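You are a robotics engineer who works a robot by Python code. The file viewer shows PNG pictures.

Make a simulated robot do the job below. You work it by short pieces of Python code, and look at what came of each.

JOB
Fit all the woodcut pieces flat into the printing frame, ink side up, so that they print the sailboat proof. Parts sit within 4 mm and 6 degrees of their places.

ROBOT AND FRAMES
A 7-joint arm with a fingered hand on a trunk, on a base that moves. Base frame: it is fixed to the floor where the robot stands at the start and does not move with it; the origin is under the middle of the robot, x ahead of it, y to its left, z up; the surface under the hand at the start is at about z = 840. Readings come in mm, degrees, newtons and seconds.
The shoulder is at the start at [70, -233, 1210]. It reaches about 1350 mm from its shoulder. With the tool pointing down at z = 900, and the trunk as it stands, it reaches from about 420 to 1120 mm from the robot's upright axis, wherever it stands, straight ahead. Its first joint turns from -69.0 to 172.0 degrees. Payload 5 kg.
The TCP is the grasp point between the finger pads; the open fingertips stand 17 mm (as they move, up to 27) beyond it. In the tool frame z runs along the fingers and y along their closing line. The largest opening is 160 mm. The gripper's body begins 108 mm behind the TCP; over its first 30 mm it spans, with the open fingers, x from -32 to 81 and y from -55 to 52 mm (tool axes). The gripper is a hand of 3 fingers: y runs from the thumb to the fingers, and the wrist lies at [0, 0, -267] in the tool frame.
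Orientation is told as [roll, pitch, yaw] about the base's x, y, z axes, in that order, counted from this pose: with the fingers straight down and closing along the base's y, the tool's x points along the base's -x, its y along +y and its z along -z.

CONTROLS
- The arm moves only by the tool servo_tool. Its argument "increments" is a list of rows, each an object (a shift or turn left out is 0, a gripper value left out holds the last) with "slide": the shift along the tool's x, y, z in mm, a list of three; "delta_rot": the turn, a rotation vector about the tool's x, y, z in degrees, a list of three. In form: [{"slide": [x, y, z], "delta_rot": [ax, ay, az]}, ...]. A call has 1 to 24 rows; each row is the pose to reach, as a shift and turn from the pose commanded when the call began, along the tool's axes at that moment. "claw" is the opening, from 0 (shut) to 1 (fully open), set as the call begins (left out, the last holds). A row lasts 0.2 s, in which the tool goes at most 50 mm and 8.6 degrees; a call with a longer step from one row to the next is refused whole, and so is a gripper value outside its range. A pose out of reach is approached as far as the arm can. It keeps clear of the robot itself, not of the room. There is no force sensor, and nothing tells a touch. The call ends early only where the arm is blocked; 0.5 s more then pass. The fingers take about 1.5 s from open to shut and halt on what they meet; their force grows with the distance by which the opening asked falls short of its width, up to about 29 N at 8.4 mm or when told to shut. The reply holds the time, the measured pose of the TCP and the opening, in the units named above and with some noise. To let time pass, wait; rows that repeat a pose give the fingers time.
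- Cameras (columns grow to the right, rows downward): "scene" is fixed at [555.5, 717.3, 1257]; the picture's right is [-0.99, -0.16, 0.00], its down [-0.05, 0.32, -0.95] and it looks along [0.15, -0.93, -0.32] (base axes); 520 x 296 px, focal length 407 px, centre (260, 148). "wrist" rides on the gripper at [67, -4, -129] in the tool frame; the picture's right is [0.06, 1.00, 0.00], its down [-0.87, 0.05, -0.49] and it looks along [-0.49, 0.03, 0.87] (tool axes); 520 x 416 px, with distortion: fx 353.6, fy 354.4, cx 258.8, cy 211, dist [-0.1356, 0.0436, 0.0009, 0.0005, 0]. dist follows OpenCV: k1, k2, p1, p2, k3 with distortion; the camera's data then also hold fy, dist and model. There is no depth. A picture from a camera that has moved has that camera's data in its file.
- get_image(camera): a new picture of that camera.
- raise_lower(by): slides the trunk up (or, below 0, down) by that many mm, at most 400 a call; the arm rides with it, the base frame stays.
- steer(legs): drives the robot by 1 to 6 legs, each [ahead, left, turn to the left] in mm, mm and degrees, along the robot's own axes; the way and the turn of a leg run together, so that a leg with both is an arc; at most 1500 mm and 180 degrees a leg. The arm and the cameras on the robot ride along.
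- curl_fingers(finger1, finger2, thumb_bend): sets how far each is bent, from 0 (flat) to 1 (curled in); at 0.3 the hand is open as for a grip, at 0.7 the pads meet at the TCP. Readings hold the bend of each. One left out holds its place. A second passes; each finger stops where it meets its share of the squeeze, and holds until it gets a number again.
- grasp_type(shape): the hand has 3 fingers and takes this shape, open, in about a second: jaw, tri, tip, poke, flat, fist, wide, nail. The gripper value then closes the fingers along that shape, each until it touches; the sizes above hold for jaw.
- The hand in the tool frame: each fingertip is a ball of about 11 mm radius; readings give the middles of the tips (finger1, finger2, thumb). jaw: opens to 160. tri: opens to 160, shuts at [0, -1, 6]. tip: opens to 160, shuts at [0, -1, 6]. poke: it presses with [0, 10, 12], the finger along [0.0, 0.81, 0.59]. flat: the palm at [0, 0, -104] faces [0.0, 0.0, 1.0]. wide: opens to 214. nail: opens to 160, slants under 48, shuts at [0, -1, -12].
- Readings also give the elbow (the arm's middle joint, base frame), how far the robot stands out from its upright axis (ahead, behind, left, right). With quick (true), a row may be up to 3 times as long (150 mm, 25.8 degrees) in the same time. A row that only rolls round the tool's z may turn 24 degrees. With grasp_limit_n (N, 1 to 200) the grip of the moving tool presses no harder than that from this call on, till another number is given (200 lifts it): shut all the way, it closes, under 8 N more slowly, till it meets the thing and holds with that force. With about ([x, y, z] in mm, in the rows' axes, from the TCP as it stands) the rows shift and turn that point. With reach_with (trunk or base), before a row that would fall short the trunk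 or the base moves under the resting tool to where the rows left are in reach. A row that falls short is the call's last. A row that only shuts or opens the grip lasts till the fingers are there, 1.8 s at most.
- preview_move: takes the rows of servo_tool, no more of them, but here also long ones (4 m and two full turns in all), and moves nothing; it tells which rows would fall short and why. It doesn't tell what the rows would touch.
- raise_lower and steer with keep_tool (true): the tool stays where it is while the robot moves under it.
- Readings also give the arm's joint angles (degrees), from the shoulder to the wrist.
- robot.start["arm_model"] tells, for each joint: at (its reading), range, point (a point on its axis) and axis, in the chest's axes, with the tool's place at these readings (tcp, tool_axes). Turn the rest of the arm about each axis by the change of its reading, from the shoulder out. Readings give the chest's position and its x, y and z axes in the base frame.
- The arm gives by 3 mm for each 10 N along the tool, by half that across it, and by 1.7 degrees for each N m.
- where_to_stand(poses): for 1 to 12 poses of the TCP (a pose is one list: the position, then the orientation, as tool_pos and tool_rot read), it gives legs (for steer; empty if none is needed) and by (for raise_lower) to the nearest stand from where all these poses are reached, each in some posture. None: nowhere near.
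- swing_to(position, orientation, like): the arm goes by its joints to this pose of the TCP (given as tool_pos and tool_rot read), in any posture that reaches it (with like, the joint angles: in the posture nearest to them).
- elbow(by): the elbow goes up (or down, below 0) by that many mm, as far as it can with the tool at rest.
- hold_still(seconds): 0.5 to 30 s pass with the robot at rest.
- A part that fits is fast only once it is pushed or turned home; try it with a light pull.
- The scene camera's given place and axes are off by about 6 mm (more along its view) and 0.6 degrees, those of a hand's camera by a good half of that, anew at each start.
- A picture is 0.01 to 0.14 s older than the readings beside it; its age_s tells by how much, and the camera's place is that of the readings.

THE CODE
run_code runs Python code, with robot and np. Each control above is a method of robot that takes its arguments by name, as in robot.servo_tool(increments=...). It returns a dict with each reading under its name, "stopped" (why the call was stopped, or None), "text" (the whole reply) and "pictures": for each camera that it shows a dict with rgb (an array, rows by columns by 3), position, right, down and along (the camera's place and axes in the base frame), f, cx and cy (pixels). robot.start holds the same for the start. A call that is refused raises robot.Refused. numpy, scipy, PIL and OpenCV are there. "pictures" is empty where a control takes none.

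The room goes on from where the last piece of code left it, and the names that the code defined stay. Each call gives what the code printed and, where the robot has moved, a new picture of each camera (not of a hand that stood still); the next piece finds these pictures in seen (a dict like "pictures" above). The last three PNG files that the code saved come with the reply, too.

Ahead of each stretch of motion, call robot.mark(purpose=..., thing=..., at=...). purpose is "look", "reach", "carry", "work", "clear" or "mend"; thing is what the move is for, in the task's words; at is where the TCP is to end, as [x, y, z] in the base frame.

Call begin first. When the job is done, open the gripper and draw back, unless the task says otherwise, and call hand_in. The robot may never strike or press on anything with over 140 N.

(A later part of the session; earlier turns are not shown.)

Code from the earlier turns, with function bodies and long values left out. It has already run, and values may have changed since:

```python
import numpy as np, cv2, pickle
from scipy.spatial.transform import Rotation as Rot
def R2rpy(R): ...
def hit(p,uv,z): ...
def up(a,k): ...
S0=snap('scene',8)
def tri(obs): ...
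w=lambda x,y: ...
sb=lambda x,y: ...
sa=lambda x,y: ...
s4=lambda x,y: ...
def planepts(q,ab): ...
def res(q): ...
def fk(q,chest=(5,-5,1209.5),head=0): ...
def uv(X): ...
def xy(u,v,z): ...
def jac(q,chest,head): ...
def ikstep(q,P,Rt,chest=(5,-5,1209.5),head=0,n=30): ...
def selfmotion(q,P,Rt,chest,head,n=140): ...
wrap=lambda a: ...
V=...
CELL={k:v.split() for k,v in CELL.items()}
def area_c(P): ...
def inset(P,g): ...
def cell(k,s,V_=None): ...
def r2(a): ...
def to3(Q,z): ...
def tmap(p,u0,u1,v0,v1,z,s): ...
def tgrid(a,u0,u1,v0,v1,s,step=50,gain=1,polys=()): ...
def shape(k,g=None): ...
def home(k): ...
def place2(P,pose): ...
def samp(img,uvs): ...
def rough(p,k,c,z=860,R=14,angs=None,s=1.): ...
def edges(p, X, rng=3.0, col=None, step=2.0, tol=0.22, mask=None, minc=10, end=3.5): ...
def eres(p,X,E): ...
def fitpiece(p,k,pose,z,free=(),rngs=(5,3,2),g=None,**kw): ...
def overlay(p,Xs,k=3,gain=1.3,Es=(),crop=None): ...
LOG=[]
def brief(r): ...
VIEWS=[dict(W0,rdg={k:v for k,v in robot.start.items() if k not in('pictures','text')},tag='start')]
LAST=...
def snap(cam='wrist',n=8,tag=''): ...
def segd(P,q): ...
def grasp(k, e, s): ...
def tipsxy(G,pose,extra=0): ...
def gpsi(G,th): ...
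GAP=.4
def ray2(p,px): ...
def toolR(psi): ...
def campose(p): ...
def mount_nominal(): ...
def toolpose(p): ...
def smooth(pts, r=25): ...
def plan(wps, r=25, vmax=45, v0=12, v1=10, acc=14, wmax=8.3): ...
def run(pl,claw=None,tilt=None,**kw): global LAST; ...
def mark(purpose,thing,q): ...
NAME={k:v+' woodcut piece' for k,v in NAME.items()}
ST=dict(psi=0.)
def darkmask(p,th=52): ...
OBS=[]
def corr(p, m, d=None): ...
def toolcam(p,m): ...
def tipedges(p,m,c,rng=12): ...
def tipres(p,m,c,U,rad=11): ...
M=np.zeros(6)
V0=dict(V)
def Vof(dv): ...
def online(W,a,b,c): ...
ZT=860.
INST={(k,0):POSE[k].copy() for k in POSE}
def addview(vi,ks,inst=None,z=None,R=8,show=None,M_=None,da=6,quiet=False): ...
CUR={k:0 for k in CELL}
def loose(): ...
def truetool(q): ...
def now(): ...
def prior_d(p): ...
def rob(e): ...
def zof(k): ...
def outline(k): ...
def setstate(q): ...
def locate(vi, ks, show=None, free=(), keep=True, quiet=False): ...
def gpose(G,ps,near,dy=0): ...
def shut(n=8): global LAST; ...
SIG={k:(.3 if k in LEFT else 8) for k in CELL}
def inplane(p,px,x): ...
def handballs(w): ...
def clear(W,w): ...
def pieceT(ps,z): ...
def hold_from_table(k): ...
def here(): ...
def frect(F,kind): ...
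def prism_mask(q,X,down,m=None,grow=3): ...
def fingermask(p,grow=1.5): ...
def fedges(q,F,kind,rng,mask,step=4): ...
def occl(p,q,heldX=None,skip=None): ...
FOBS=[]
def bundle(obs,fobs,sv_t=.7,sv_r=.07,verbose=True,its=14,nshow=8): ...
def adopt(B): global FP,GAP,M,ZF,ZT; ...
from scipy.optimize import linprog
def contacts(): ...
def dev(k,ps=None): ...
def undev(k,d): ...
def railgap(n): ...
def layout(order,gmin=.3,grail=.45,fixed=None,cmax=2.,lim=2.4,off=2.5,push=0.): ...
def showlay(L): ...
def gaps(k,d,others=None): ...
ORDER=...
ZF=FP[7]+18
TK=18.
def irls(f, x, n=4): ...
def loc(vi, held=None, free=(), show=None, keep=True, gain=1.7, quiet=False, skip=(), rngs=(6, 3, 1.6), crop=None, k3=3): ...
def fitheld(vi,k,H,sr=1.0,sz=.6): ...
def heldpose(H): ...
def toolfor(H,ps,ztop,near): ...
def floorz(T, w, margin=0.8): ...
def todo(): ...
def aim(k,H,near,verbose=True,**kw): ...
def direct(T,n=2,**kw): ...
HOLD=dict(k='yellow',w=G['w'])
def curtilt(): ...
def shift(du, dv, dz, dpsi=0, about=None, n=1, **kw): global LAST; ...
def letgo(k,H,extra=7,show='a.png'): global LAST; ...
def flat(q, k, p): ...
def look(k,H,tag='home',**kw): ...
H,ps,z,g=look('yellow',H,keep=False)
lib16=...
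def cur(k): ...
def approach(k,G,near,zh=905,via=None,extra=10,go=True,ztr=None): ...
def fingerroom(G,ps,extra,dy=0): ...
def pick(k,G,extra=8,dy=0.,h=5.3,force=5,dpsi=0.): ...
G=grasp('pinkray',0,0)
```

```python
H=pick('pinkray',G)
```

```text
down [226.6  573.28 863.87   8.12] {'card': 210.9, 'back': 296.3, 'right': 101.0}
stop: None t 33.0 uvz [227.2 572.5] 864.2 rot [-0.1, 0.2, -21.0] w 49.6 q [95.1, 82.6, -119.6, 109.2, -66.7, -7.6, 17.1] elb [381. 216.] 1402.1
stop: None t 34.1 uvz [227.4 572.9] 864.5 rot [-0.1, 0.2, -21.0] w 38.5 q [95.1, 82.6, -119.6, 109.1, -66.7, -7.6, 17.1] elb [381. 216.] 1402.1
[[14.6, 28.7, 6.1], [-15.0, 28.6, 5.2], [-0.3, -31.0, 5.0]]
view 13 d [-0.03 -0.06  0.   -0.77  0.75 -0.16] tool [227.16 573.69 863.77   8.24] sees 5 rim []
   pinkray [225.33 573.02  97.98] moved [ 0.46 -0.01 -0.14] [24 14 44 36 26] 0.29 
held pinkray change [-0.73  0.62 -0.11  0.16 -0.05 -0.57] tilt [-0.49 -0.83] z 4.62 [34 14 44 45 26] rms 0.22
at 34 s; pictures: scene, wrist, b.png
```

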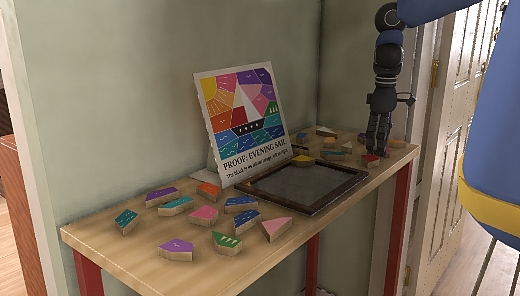

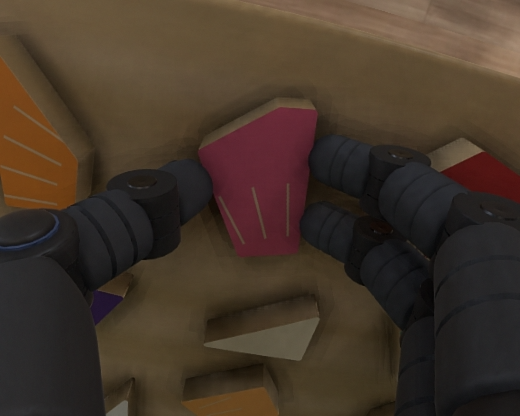

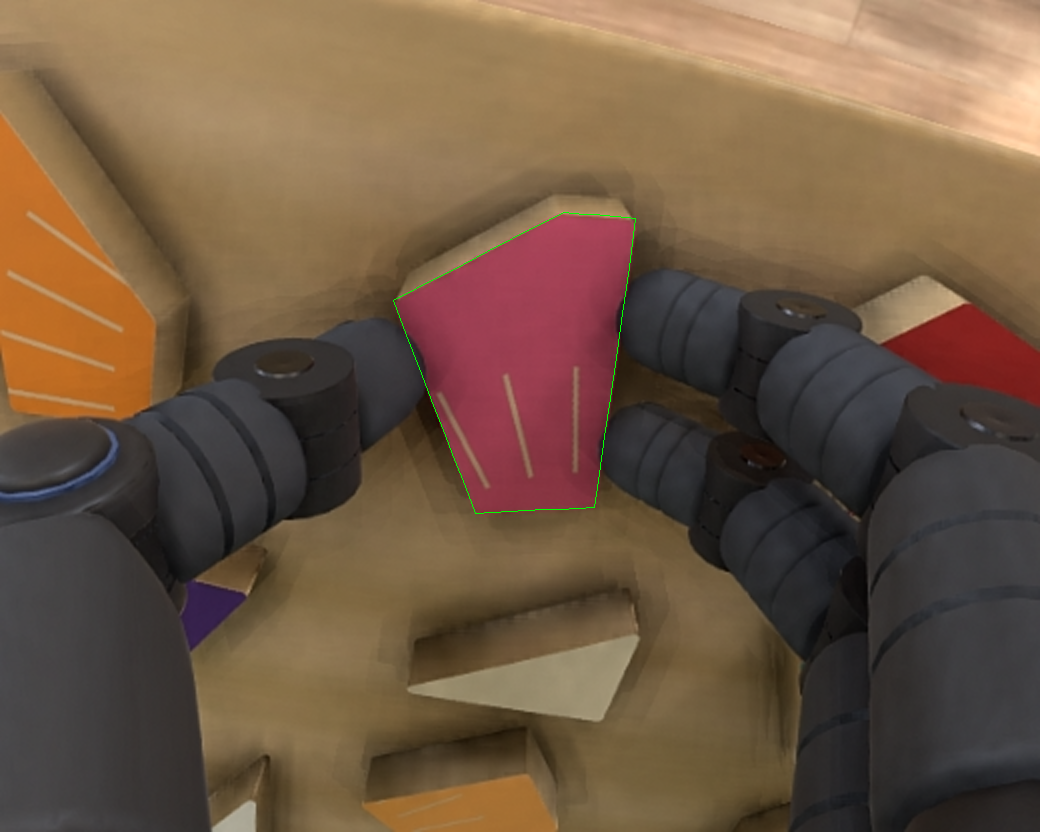

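```python
def refine(nv=14,**kw):
    B=bundle(OBS,FOBS,**kw);adopt(B);return B
B=refine()
lib17=r'''
def target(k,gmin=.15,grail=.25):
    L=layout(ORDER,gmin=gmin,grail=grail,fixed={});return L[0][k]['d'],L
def entry(k,d,off=3.5,cmax=1.8):
    # the shift from d that gives most room against the pieces as they lie
    A=[];b=[];H={j:home(j) for j in CELL};co=lambda k,p,n:np.r_[n,np.radians(1)*(n[1]*(p-H[k])[0]-n[0]*(p-H[k])[1])]
    for a,o,p,n in contacts():
        if a!=k or (o is not None and CUR[o]<100): continue
        g=(railgap(n) if o is None else 2*GAP+co(o,p,n)@dev(o))-co(a,p,n)@d
        A.append([n[0],n[1],co(a,p,n)[2],1,0,0,0]);b.append(g)
    for j in range(3):
        for s in(1,-1): r=[0]*7;r[j]=s;r[4+j]=-1;A.append(r);b.append(0)
    s=linprog([0,0,0,-1,.02,.02,.35],A,b,bounds=[(-off,off),(-off,off),(-1.5,1.5),(None,cmax),(0,None),(0,None),(0,None)],method='highs')
    return d+s.x[:3],s.x[3]
def aim(k,H,near,verbose=True,d=None):
    if d is None: d,L=target(k)
    de,c=entry(k,d);Tf=toolfor(H,undev(k,d),ZF,near);Te=toolfor(H,undev(k,de),ZF,near);w=HOLD['w']
    z=max(Tf[2]+.5,floorz(Tf,w,MARG),floorz(Te,w,MARG));drop=z-Tf[2];Tf[2]=Te[2]=z;HOLD.update(d=d,de=de,z=z,drop=drop)
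    if verbose: print('aim',k,'final',d,'entry',de,'room',round(c,2),'drop',round(drop,1),'z',round(z,1))
    return Te,Tf,d
def carry(k,H,near,via=None,go=True,up=42):
    a=here();Te,Tf,d=aim(k,H,near);T=Te.copy();T[2]=ZF+TK+H[1][2]+6;zt=max(a[2]+up,T[2]+14)
    b=T[:2]+(a[:2]-T[:2])/np.linalg.norm(a[:2]-T[:2])*22 if not via else T[:2]
    wps=[(a[0],a[1],zt,a[3])]+list(via or [])+[(b[0],b[1],zt,T[3]),T]
    pl=plan(wps,r=[16]+[40]*(len(wps)-3)+[25],v0=7,v1=8);cl=clear(pl[3],HOLD['w']);print('carry',T,len(pl[3]),'rows',cl,'at place',clear(Tf,HOLD['w']+7))
    if not go: return pl
    assert min(cl.values())>0,cl
    mark('carry',NAME[k],Tf);run(pl)
    H,ps,z,g=look(k,H,'over',show='a.png');HOLD['H']=H;return H
def goto_piece(k,H,d,ztool,steps,**kw):
    # bring the held piece to d: the side shift first, then down; the tilt stays as it is
    global LAST
    ps,z=heldpose(H);pt=undev(k,d);R,t,psi=now();c=xy(ps[0],ps[1],t[2]);dpsi=float(wrap(pt[2]-ps[2]));rows=[]
    for f,g in steps:
        Z=Rot.from_euler('z',dpsi*f,degrees=True).as_matrix();t1=c+Z@(t-c)+xy(*(f*(pt[:2]-ps[:2])),g*(ztool-t[2]))
        rows.append(dict(slide=[round(float(x),2) for x in R.T@(t1-t)],delta_rot=[round(float(x),3) for x in Rot.from_matrix(R.T@Z@R).as_rotvec(degrees=True)]))
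    LAST=robot.servo_tool(increments=rows,**kw);LOG.append({k:v for k,v in LAST.items() if k!='pictures'});ST['R']=Z@R;ST['t']=t1;ST['psi']=psi+dpsi;brief(LAST)
def lower(k,H):
    Te,Tf,d=aim(k,H,here()[3]);D=here()[2]-Te[2];n=max(2,int(np.ceil((D-4)/5)))
    steps=[(.7,1.2/D),(1,3.5/D)]+[(1,(3.5+(D-3.5)*(1-(1-(i+1)/n)**1.4))/D) for i in range(n)]
    goto_piece(k,H,HOLD['de'],Te[2],steps)
    H,ps,z,g=look(k,H,'in',show='a.png');HOLD['H']=H;print('   z over plan',round(here()[2]-Te[2],2));return H
def slidehome(k,H,d=None,dz=None):
    d=HOLD['d'] if d is None else d;z=here()[2]+(dz if dz is not None else 0)
    goto_piece(k,H,d,z,[(.45,.45),(.85,.85),(1,1)])
    H,ps,z,g=look(k,H,'home',show='a.png',free=[]);HOLD['H']=H;return H,g
'''
open('lib17.py','w').write(lib17);exec(lib17);MARG=2.0
showlay(target('pinkray')[1])
q=loc(13,free=['pinkray'],keep=False);H=hold_from_table('pinkray');H,X=fitheld(13,'pinkray',H)
H=carry('pinkray',H,-90)
```

```text
cost 403 4816 M [-0.25, -0.16, -0.03, 1.2, 0.67, 2.36] [0.05, 0.05, 0.06, 0.31, 0.47, 0.87] ZT,ZF,g,scale [858.91, 864.45, 0.35, 0.0] [1.0, 1.04, 0.03, 0.02]
frame [-96.87, 632.3, -0.16, 241.85, 181.8, 17.39, 855.85, 846.75] [0.28, 0.35, 0.08, 0.37, 0.39, 0.06, 1.06, 1.08]
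{'s1x': -0.22, 'm1y': -0.56, 'j1y': -0.3}
 view 2 way [0.01, -0.08, 0.01, 0.84, -0.56, 0.52]
 view 3 hover yellow [-0.04, 0.04, -0.06, -0.91, 0.26, -0.12]
 view 4 at yellow [-0.02, 0.02, 0.02, -0.21, -0.23, 0.47]
 view 6 over frame yellow [-0.01, -0.02, -0.03, -0.05, 0.03, -0.31]
 view 7 in frame yellow [-0.03, -0.01, -0.04, 0.76, -0.17, 0.02]
 view 8 home yellow [-0.01, -0.03, 0.01, -0.61, 0.33, -0.96]
 view 11 set yellow [0.02, 0.02, 0.02, 0.05, -0.41, 0.44]
 view 12 hover pinkray [0.01, -0.0, 0.01, -0.14, 0.15, 0.06]
least entry room 2.0 violations 0.0
yellow [0.7, 0.2, -0.0] c2.0; pinkray [1.2, 0.5, -0.0] c2.0; dkpurple [-0.5, 0.4, -0.0] c2.0; purple [-0.7, 0.9, -0.0] c2.0; ltorange [0.7, 0.9, -0.0] c2.0; dkorange [-0.0, 0.8, -0.0] c2.0; cream [1.2, 1.1, -0.0] c2.0; ltpink [-0.2, 1.5, -0.0] c2.0; ltpurple [-0.0, 1.1, -0.0] c2.0; redorange [0.8, 1.3, -0.0] c2.0; red [1.2, 1.6, -0.0] c2.0; pink [-0.1, 1.7, -0.0] c2.0; white [-0.0, 1.6, -0.0] c2.0; green [-0.0, 1.6, -0.0] c2.0; ltblue [0.8, 1.9, -0.0] c2.0; hull [0.4, 2.2, -0.0] c2.0; ltteal [-0.0, 2.1, -0.0] c2.0; teal [0.9, 2.4, -0.0] c2.0; navy [-0.9, 0.7, -0.0] c2.0; dkteal [-1.6, -0.0, -0.0] c2.0; blue [-0.0, -0.0, -0.0] c2.0
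view 13 d [-0.01 -0.04  0.   -0.68  0.77  0.34] tool [227.07 573.68 864.24   8.24] sees 5 rim []
   pinkray [225.07 573.07  97.95] moved [ 0.45  0.03 -0.12] [24 15 43 38 26] 0.17 
held pinkray change [-0.48  0.36 -0.07  0.05 -0.03 -0.22] tilt [-0.2  -0.56] z 5.11 [34 15 43 46 26] rms 0.18
aim pinkray final [ 1.2  0.5 -0. ] entry [-1.17 -0.7  -0.  ] room 1.8 drop 5.6 z 875.1
carry [-57.62 700.75 893.56 -89.94] 17 rows {'card': 21.9, 'back': 134.1, 'right': 104.5} at place {'card': 13.7, 'back': 131.5, 'right': 421.3}
stop: None t 37.9 uvz [-58.3 699.6] 893.2 rot [0.1, 0.1, -119.0] w 37.6 q [91.6, 54.4, -112.5, 111.6, -69.7, -7.2, 146.1] elb [261. 467.] 1410.0
held pinkray change [-0.54 -0.11  0.69  0.27  0.06 -0.04] tilt [-0.08 -1.1 ] z 5.07 [34 15 43 36 26] rms 0.14
view 14 d [-0.09  0.    0.03 -0.35 -0.18 -0.72] tool [-57.3  701.13 892.1  -89.79] sees 4 rim [0.6, -0.3, -0.0, 0.4]
piece [-1.12 -0.11 -0.54] above 22.59 {'rail[0, 1]': [1.51, 0.89], 'yellow': [1.81, 2.08]} rpy [   0.18    0.06 -118.99]
at 38 s; pictures: scene, wrist, a.png
```

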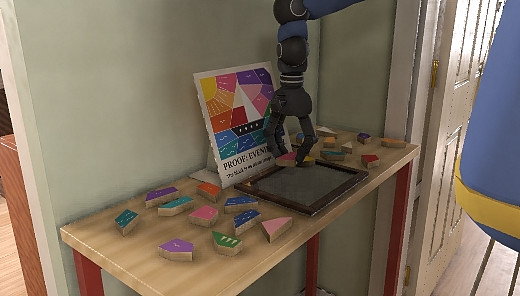

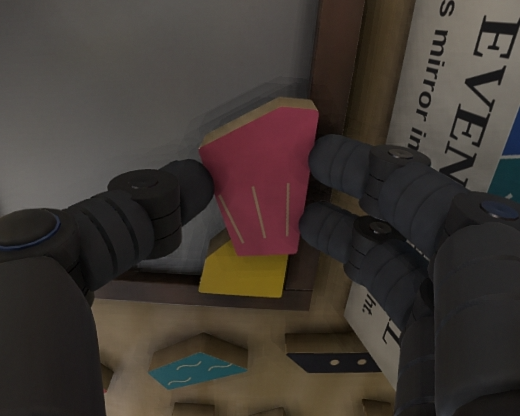

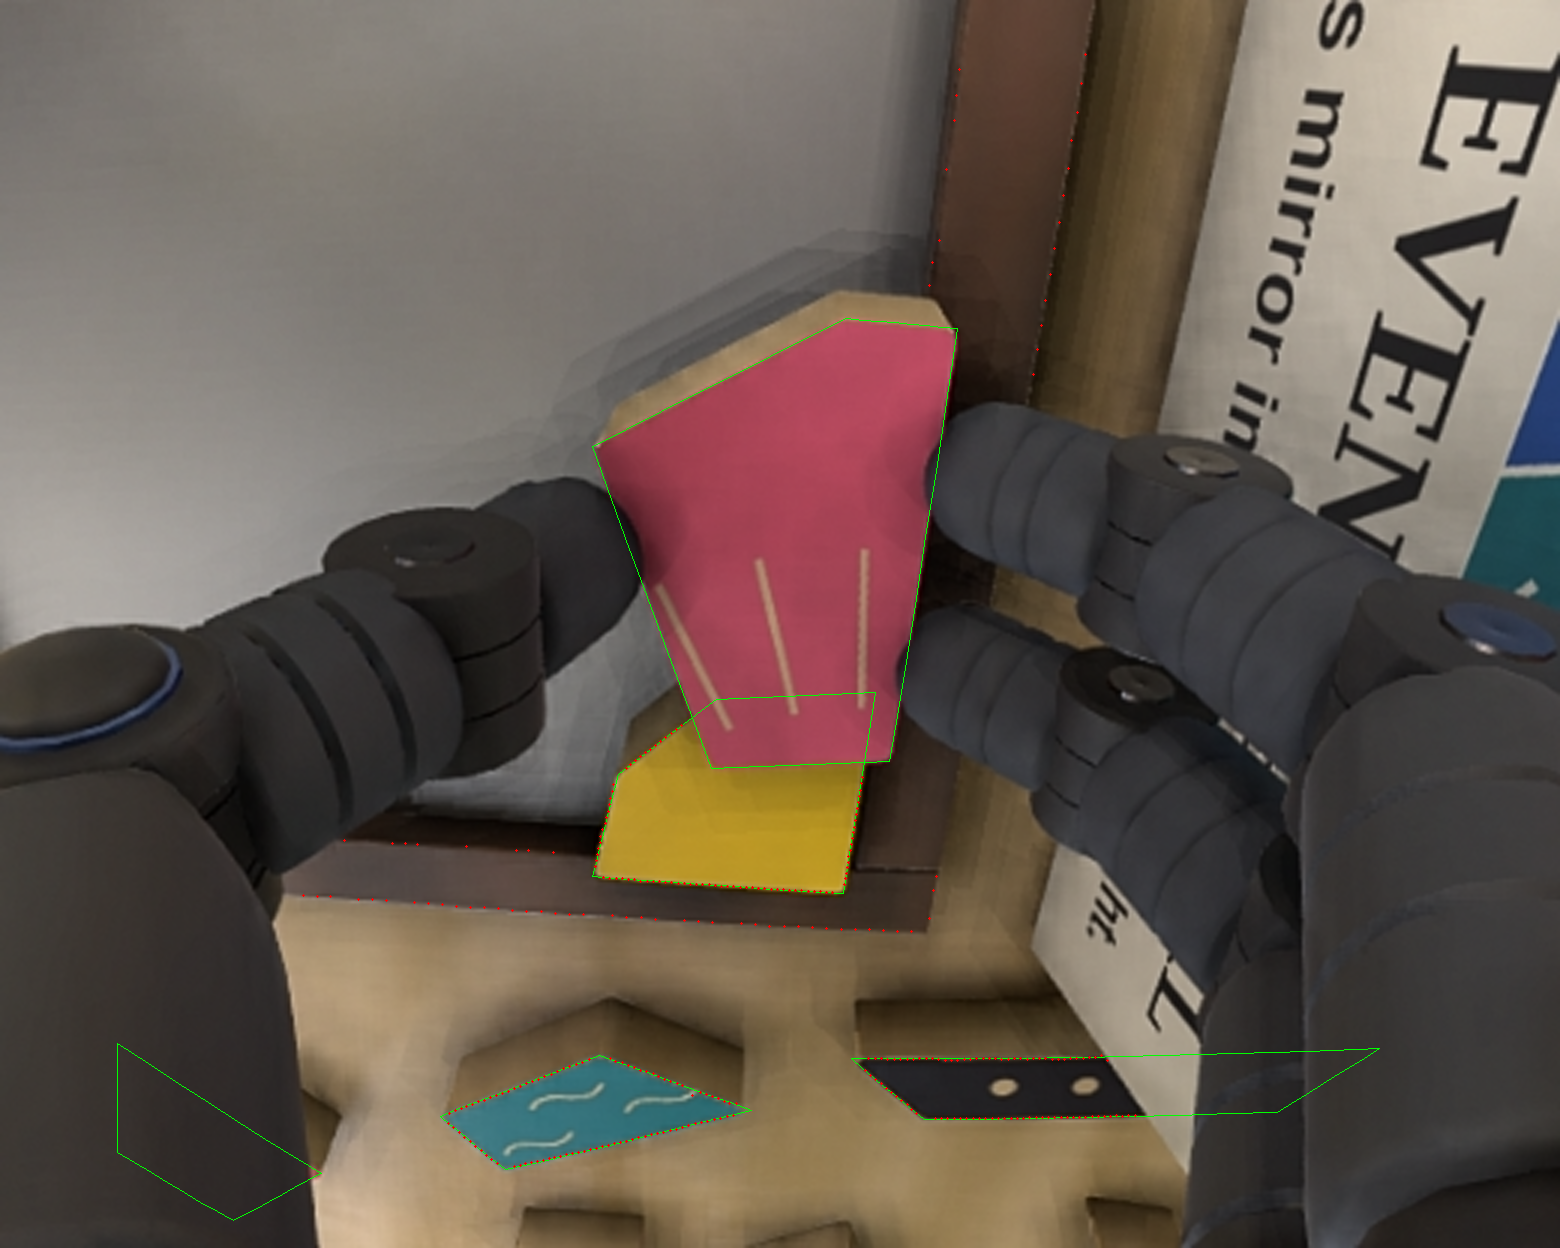

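```python
def target(k,gmin=.15,grail=.3):
    L=layout(ORDER,gmin=gmin,grail=grail,fixed={},cmax=4,off=3.5,lim=2.6);return L[0][k]['d'],L
showlay(target('pinkray')[1])
H=lower('pinkray',H)
```

```text
least entry room 2.2 violations 0.0
yellow [0.8, 0.8, -0.0] c3.8; pinkray [1.4, 0.6, -0.0] c4.0; dkpurple [0.0, 0.8, -0.0] c3.8; purple [-0.6, 0.8, -0.0] c2.2; ltorange [1.1, 1.1, -0.0] c3.2; dkorange [0.8, 1.3, -0.0] c2.2; cream [1.3, 1.8, -0.0] c2.3; ltpink [-0.2, 1.4, -0.0] c4.0; ltpurple [-0.8, 1.2, -0.0] c2.3; redorange [0.7, 1.9, -0.0] c3.9; red [1.3, 2.0, -0.0] c4.0; pink [0.0, 1.9, -0.0] c3.4; white [-0.0, 2.0, -0.0] c2.2; green [0.7, 2.0, -0.0] c2.4; ltblue [0.6, 2.1, -0.0] c4.0; hull [0.1, 2.6, -0.0] c2.6; ltteal [-0.0, 2.6, -0.0] c2.2; teal [0.3, 2.6, -0.0] c2.2; navy [-0.0, 2.4, -0.0] c2.3; dkteal [-2.6, 0.1, -0.0] c2.2; blue [-0.0, -0.0, -0.0] c2.2
aim pinkray final [ 1.41  0.6  -0.  ] entry [-1.16 -0.7  -0.  ] room 1.8 drop 5.6 z 875.1
stop: None t 39.4 uvz [-57.9 699.4] 875.2 rot [0.1, 0.2, -118.9] w 37.6 q [90.1, 54.2, -112.7, 110.8, -68.6, -8.2, 145.4] elb [261. 466.] 1398.8
held pinkray change [ 0.23 -0.04  0.03  0.09  0.02 -0.09] tilt [-0.03 -0.88] z 4.98 [34 15 43 36 26] rms 0.13
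view 15 d [-0.11  0.    0.01 -0.53  0.11 -0.03] tool [-57.26 700.7  875.59 -89.7 ] sees 4 rim [0.4, -0.3, 0.0, 0.3]
piece [-1.17 -0.57 -0.49] above 6.16 {'rail[0, 1]': [1.94, 1.38], 'yellow': [1.92, 2.22]} rpy [   0.18    0.11 -118.9 ]
   z over plan 0.44
at 39 s; pictures: scene, wrist, a.png
```

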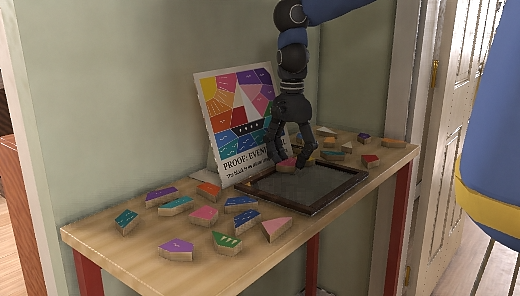

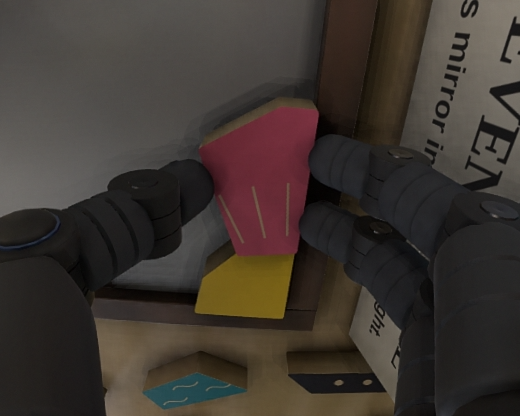

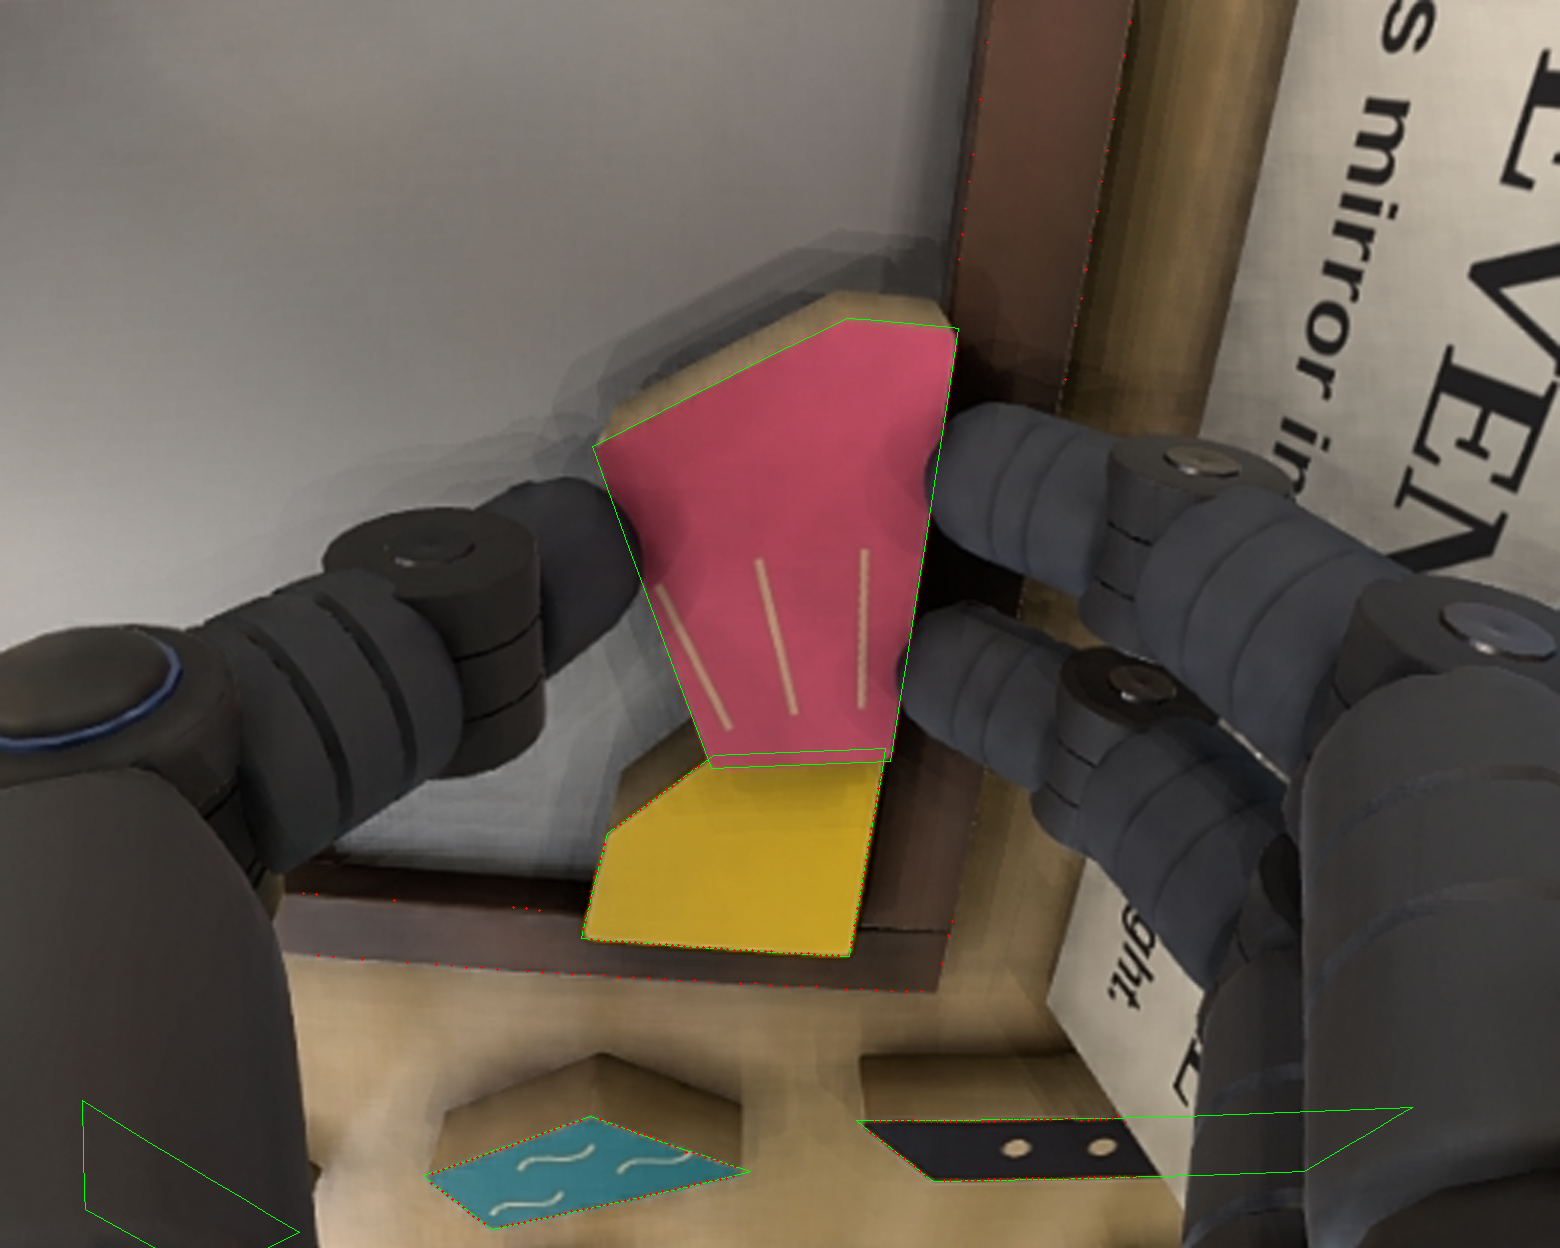

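```python
H,g=slidehome('pinkray',H,d=np.array([1.35,.75,0.1]),dz=-.4)
ps,z=heldpose(H);e=dev('pinkray',ps)-HOLD['d']
if abs(e[:2]).max()<.8 and abs(e[2])<1: letgo('pinkray',H)
```

```text
stop: None t 40.2 uvz [-55.3 700.6] 875.2 rot [0.0, -0.4, -118.0] w 37.6 q [90.2, 53.9, -112.8, 110.4, -69.1, -8.2, 144.4] elb [260. 472.] 1398.9
held pinkray change [-0.07  0.13  0.25  0.1  -0.09 -0.04] tilt [-0.15 -0.94] z 4.95 [34 15 44 35 26] rms 0.15
view 16 d [-0.11  0.01  0.   -0.53  0.53  0.13] tool [-55.76 701.87 875.4  -88.77] sees 4 rim [0.4, -0.2, -0.1, 0.2]
piece [0.32 0.48 0.2 ] above 5.99 {'rail[0, 1]': [0.52, 0.74], 'yellow': [0.34, 0.94]} rpy [   0.03   -0.45 -117.97]
at 40 s; pictures: scene, wrist, a.png
```

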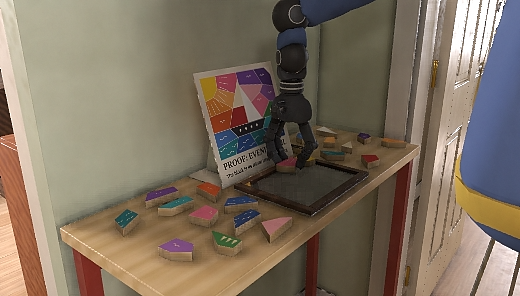

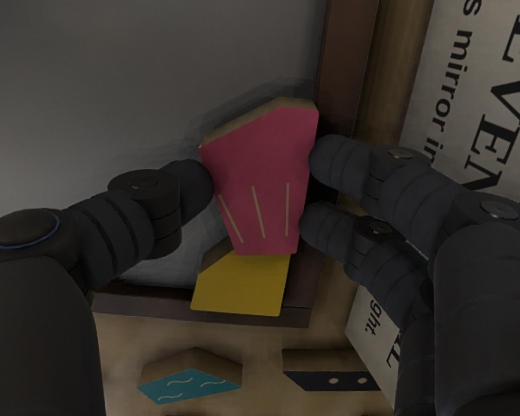

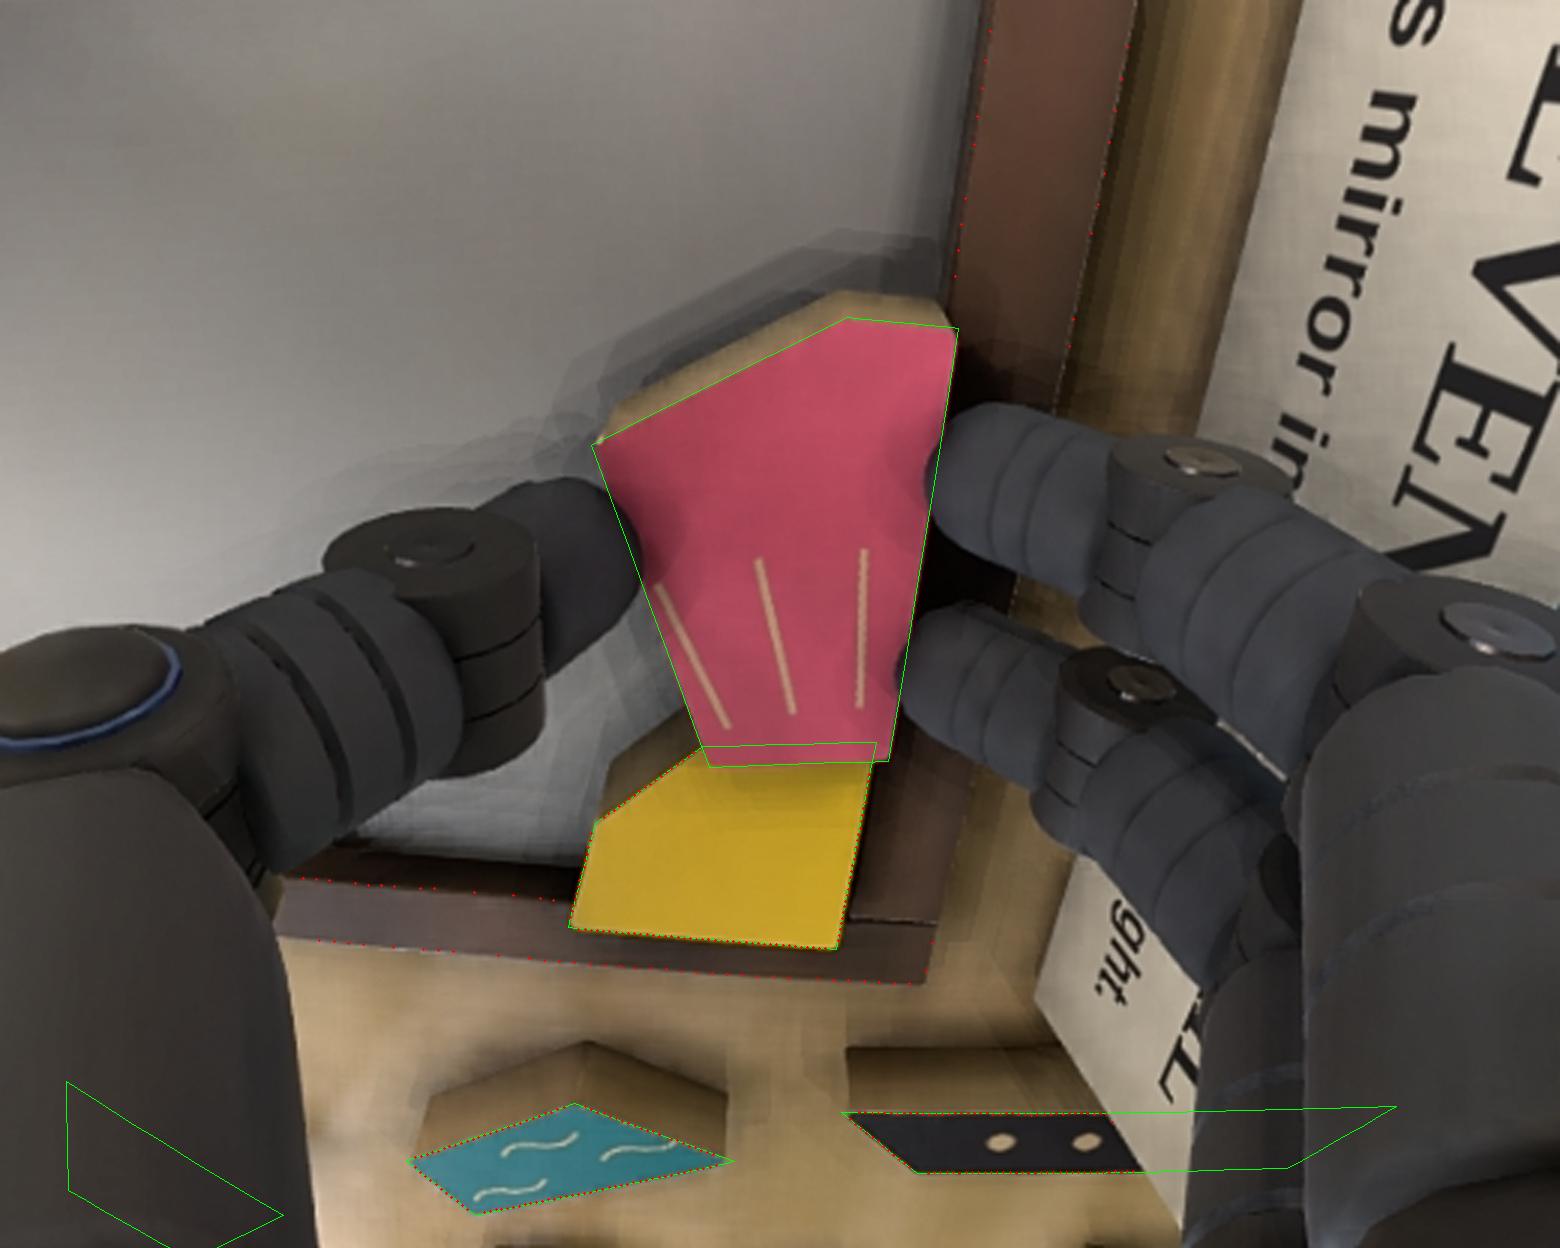

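```python
def nudge(k,H,d,dz=0):
    goto_piece(k,H,np.asarray(d,float),here()[2]+dz,[(1,1)])
    H,ps,z,g=look(k,H,'home',show='a.png');HOLD['H']=H;return H
H=nudge('pinkray',H,[1.5,.8,.2])
letgo('pinkray',H)
print(dev('yellow'))
for r in LOG[-6:]:
    p_,R_,_,_=fk(r['joint angles'],(229.6,325.8,1410.2),-28.6);print(r['joint angles'],uv(p_),p_[2].round(1),R2rpy(R_),r['tool_rot'],uv(r['tool_pos']),r['chest position'])
```

```text
stop: None t 40.7 uvz [-54.2 700.9] 877.8 rot [0.0, -0.4, -117.9] w 37.2 q [90.2, 54.0, -112.7, 110.4, -69.1, -8.1, 144.2] elb [262. 467.] 1400.0
held pinkray change [-0.72  0.59  0.3   0.7  -0.35  0.48] tilt [-0.74 -1.66] z 5.43 [36 15 44 36 26] rms 0.14
view 17 d [-0.08 -0.01 -0.04 -0.3   0.11 -0.26] tool [-54.11 701.98 875.97 -88.71] sees 4 rim [0.3, -0.5, -0.2, 0.1]
   yellow [  3.37 699.27  -0.56] moved [0.74 0.26 0.71] [28  0 17 14 41] 0.19 
piece [ 1.18  0.35 -0.05] above 6.07 {'rail[0, 1]': [0.78, 0.73], 'yellow': [0.36, 0.53]} rpy [  -0.01   -0.46 -117.91]
view 18 d [-0.11  0.03 -0.04 -0.22 -0.28 -0.81] tool [-53.48 702.3  875.55 -88.72] sees 5 rim [0.4, -0.4, -0.2, 0.1]
   pinkray [-55.9  704.08   0.18] moved [-0.23  0.14  0.39] [67 14 42 52 25] 0.16 
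SET pinkray dev [0.95 0.49 0.34] fell from [ 1.18  0.35 -0.05] level {'tilt': [1.5, -1.0], 'dz': 0.2, 'sd': [0.7, 0.4, 0.3], 'rms': 0.26} {'rail[0, 1]': [0.43, 0.82], 'yellow': [0.65, 0.92]}
[ 1.19 -0.99 -0.25]
[95.1, 82.6, -119.6, 109.1, -66.7, -7.6, 17.1] [224.33 575.73] 873.1 [ -0.73  -0.08 -20.84] [-0.1, 0.2, -21.0] [227.43 572.85] [225.9, 325.1, 1411.7]
[91.6, 54.4, -112.5, 111.6, -69.7, -7.2, 146.1] [-60.52 701.27] 900.2 [   0.65   -0.35 -118.91] [0.1, 0.1, -119.0] [-58.29 699.56] [229.1, 325.2, 1411.4]
[90.1, 54.2, -112.7, 110.8, -68.6, -8.2, 145.4] [-59.26 700.09] 882.8 [   0.61   -0.38 -118.89] [0.1, 0.2, -118.9] [-57.89 699.44] [229.3, 325.4, 1411.4]
[90.2, 53.9, -112.8, 110.4, -69.1, -8.2, 144.4] [-56.63 701.99] 882.9 [   0.42   -0.98 -117.89] [0.0, -0.4, -118.0] [-55.34 700.63] [229.2, 325.4, 1411.4]
[90.2, 54.0, -112.7, 110.4, -69.1, -8.1, 144.2] [-56.43 702.16] 883.6 [   0.42   -0.87 -117.8 ] [0.0, -0.4, -117.9] [-54.24 700.91] [229.3, 325.5, 1411.4]
[90.2, 54.0, -112.7, 110.4, -69.1, -8.1, 144.2] [-56.43 702.16] 883.6 [   0.42   -0.87 -117.8 ] [0.0, -0.4, -117.9] [-54.06 701.01] [229.3, 325.5, 1411.4]
at 42 s; pictures: scene, wrist, a.png
```

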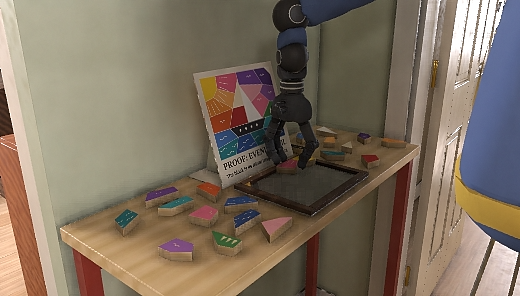

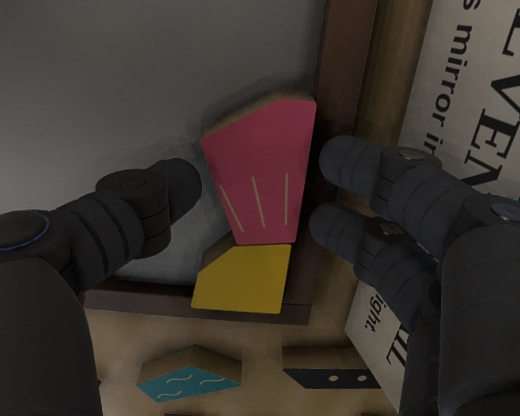

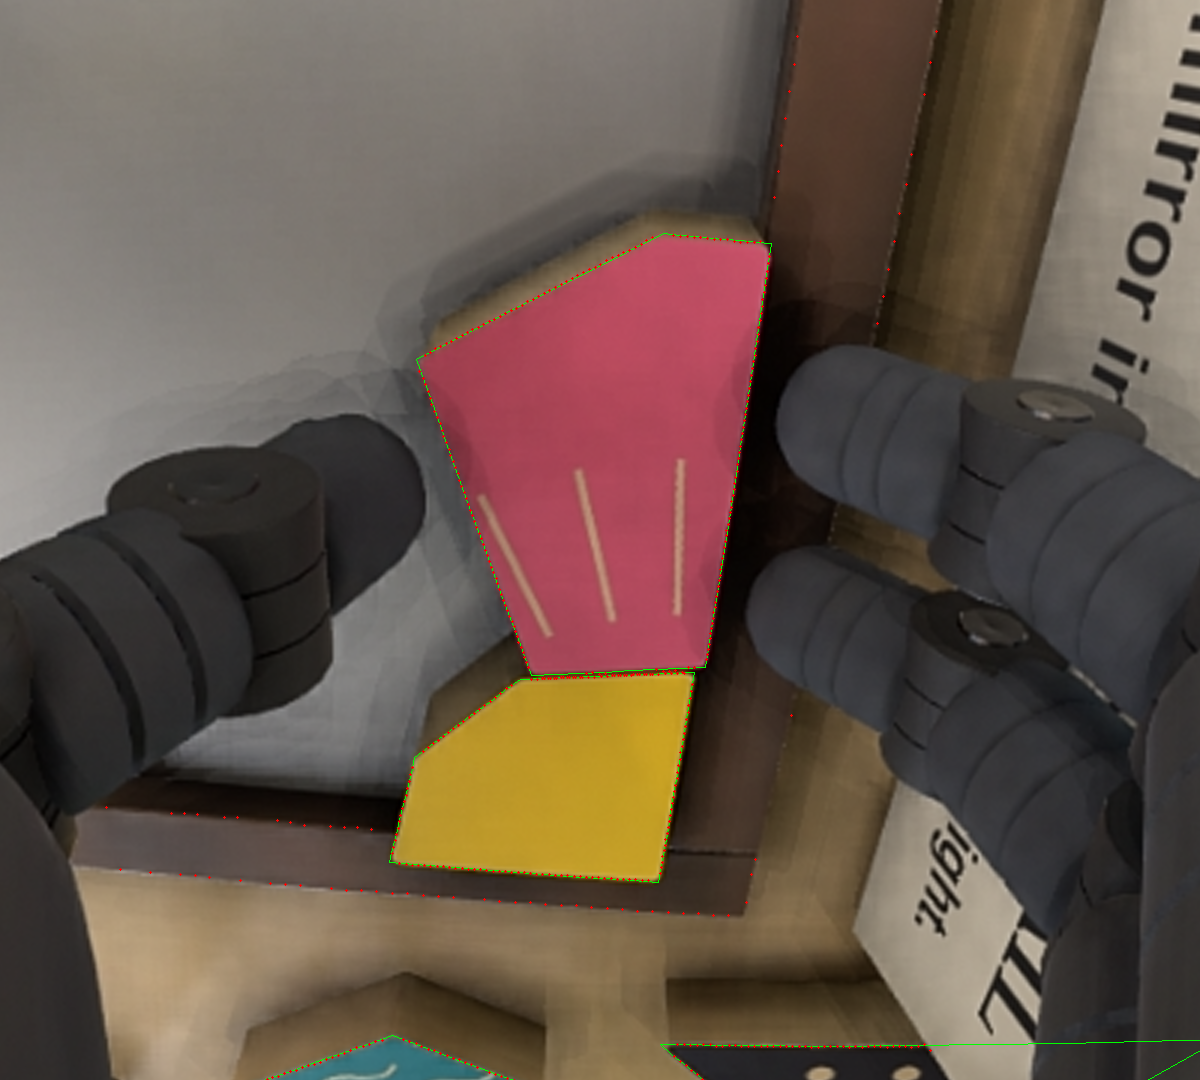

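```python
for s in(9,10,11,12,13): g=grasp('dkpurple',4,s);print(s,round(g['w'],1),round(g['al']),round(g['m'],1),round(g['vd'],1))
G=grasp('dkpurple',4,12)
approach('dkpurple',G,-27,zh=910)
```

```text
9 40.0 17 3.0 9.8
10 39.7 17 4.0 8.8
11 39.4 17 5.0 7.7
12 39.1 17 6.0 6.7
13 38.8 17 7.0 5.6
to dkpurple [317.54 658.85 910.   -28.2 ] 12 rows {'card': 16.0, 'back': 130.6, 'right': 19.2}
stop: None t 44.5 uvz [317.2 658. ] 907.2 rot [0.3, 0.1, -57.5] w 48.6 q [92.5, 78.7, -111.7, 92.4, -70.6, -0.5, 42.3] elb [373. 254.] 1416.2
view 19 d [ 0.03 -0.03 -0.01 -1.29 -0.46  0.07] tool [317.58 657.95 907.57 -28.28] sees 6 rim []
   dkpurple [318.26 666.51 175.49] moved [-5.74 -2.49 -4.51] [38 18 21 31 37] 0.15 
room [(20.8, 'cream'), (36.4, 'cream'), (20.7, 'dkorange')] [318.26 666.51 175.49]
at 45 s; pictures: scene, wrist, a.png
```

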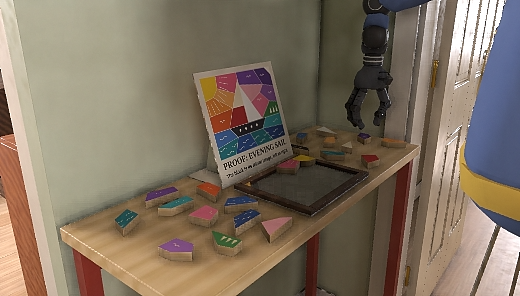

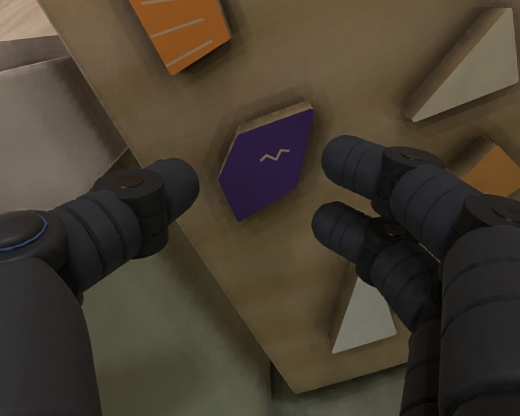

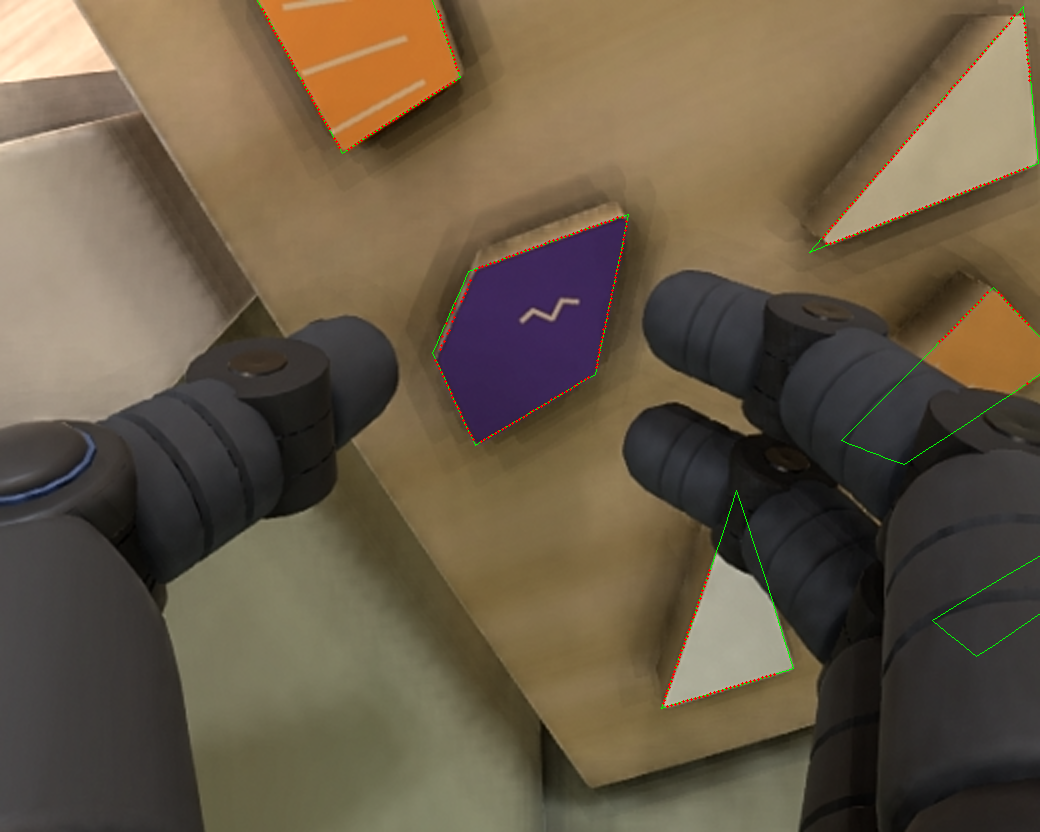

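```python
p=VIEWS[19];q=corr(p,M,p['d'])
V['c1']=(221.2,180);V['c2']=(240,161.2)
OBS=[o for o in OBS if not(o[0]==19 and o[1]=='dkpurple')]
f=fitpiece(q,'dkpurple',cur('dkpurple'),ZT,mask=p['mask']);INST[('dkpurple',CUR['dkpurple'])]=f['x'][:3];OBS.append((19,'dkpurple',CUR['dkpurple'],f['E']))
B=refine(nshow=5);print(V['c1'],V['c2'])
q=corr(p,M,p['d']);setstate(q)
a,da=ray2(S0,sa(296,300));b,db=ray2(q,[543/2,800/2]);t=np.linalg.solve(np.c_[da,-db],b-a);print('room corner',a+t[0]*da,'table corner',uv(hit(q,[592/2,787/2],ZT-18)))
G=grasp('dkpurple',4,11);print(G['w'],G['al'],G['vd'],G['m'])
H=pick('dkpurple',G,force=6)
```

```text
cost 550 6317 M [-0.33, -0.11, -0.06, 0.93, 0.53, 2.43] [0.04, 0.05, 0.06, 0.23, 0.45, 0.83] ZT,ZF,g,scale [859.12, 865.07, 0.38, 0.0] [0.95, 0.95, 0.02, 0.02]
frame [-97.02, 632.56, -0.13, 241.3, 181.41, 17.35, 856.47, 847.39] [0.22, 0.24, 0.07, 0.27, 0.28, 0.04, 0.95, 0.97]
{'m1y': -0.26, 'l4y': -0.38, 'b1x': 0.25, 't3x': -0.28, 'c1x': -1.21, 'c2y': -1.41}
 view 15 in pinkray [-0.05, 0.01, 0.01, -0.12, -0.15, 0.11]
 view 16 home pinkray [-0.09, 0.04, 0.03, 0.03, 0.63, 0.35]
 view 17 home pinkray [-0.04, -0.01, -0.0, 0.05, -0.26, -0.21]
 view 18 set pinkray [-0.04, 0.01, 0.0, 0.14, -0.23, -0.27]
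 view 19 hover dkpurple [0.01, 0.0, -0.01, -0.66, -0.13, 0.16]
(np.float64(219.9902087175254), 180) (240, np.float64(159.7872287503585))
room corner [417.2  907.21] table corner [[386.32 893.31]]
37.85757077163821 16.104131361573863 8.42580754026385 4.916265511987129
down [310.42 658.69 864.42 -32.95] {'card': 202.0, 'back': 191.4, 'right': 23.0}
stop: None t 45.9 uvz [310.8 657.9] 866.3 rot [0.0, -0.1, -62.1] w 46.4 q [88.2, 77.2, -112.0, 91.4, -66.1, -1.4, 47.4] elb [368. 269.] 1403.4
stop: None t 46.9 uvz [311.  657.8] 866.4 rot [0.0, -0.1, -62.1] w 35.6 q [88.2, 77.2, -112.0, 91.4, -66.1, -1.4, 47.4] elb [368. 269.] 1403.4
[[14.8, 27.2, 6.2], [-14.9, 28.0, 6.0], [-0.5, -29.2, 5.1]]
view 20 d [ 0.01  0.01 -0.01  0.2   0.84 -0.12] tool [310.59 658.58 864.91 -32.88] sees 4 rim []
   dkpurple [317.74 667.28 176.29] moved [0.13 0.15 0.63] [46  0 23 35 10] 0.11 
held dkpurple change [-0.17 -0.16  0.08  0.02  0.01 -0.02] tilt [ 0.1  -0.22] z 5.78 [47  2 23 36 17] rms 0.11
at 47 s; pictures: scene, wrist, b.png
```

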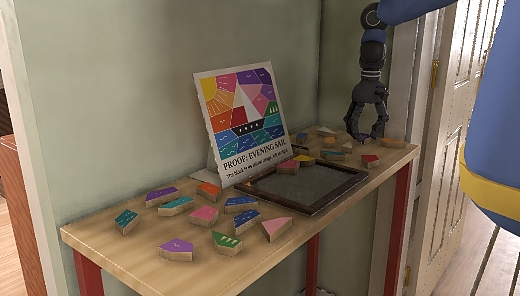

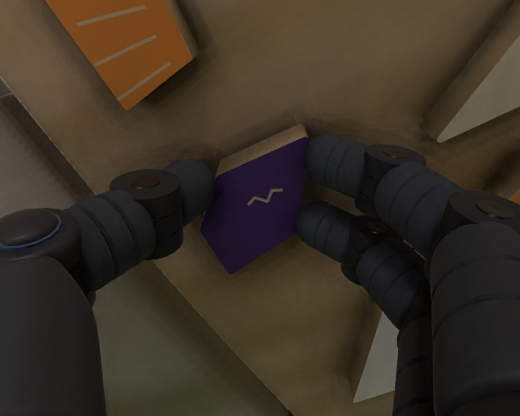

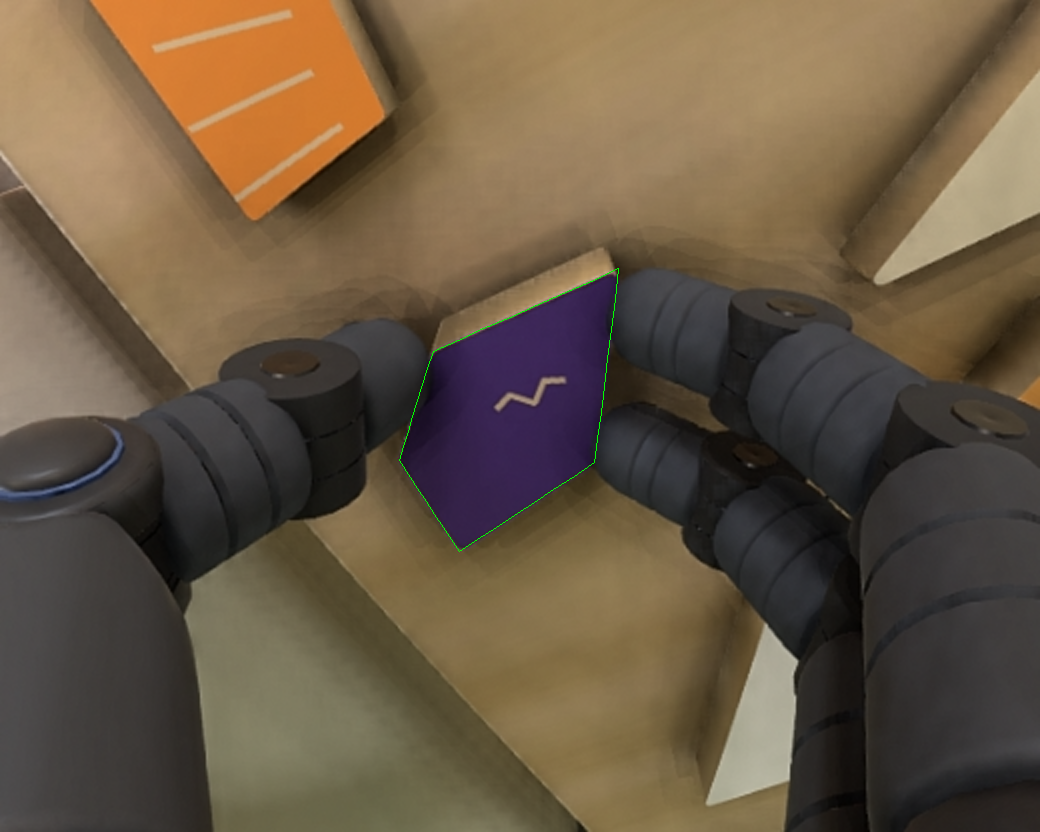

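```python
V0['c1']=(220,180);V0['c2']=(240,160);GOLD=.3;WALLV=908.
H=carry('dkpurple',H,153,via=None)
```

```text
aim dkpurple final [ 0.1   0.63 -0.  ] entry [ 0.93 -0.87 -0.  ] room 1.8 drop 3.9 z 874.8
carry [-182.9   708.95  894.86  150.78] 27 rows {'card': 32.9, 'back': 114.0, 'right': 30.7} at place {'card': 25.2, 'back': 112.5, 'right': 514.4}
stop: None t 53.1 uvz [-183.   707.5] 896.3 rot [-0.4, -0.1, 121.4] w 35.6 q [92.8, 41.5, -116.2, 111.3, -66.0, -6.9, -82.2] elb [173. 554.] 1433.3
held dkpurple change [-0.19  1.26 -0.32 -0.23  0.24  0.33] tilt [-1.16 -0.41] z 6.12 [47 15 23 36 15] rms 0.14
view 21 d [ 0.03 -0.06  0.04 -0.09  0.07  0.46] tool [-183.64  709.61  896.    150.62] sees 8 rim [0.1, -0.7, 0.4, 0.1, 0.1, -0.0]
piece [ 0.26 -0.27  0.15] above 24.84 {'rail[0, 1]': [1.11, 1.21], 'rail[-1, 1]': [1.02, 1.09], 'rail[-1, 0]': [1.13, 1.2]} rpy [ -0.53  -0.08 121.42]
at 53 s; pictures: scene, wrist, a.png
```

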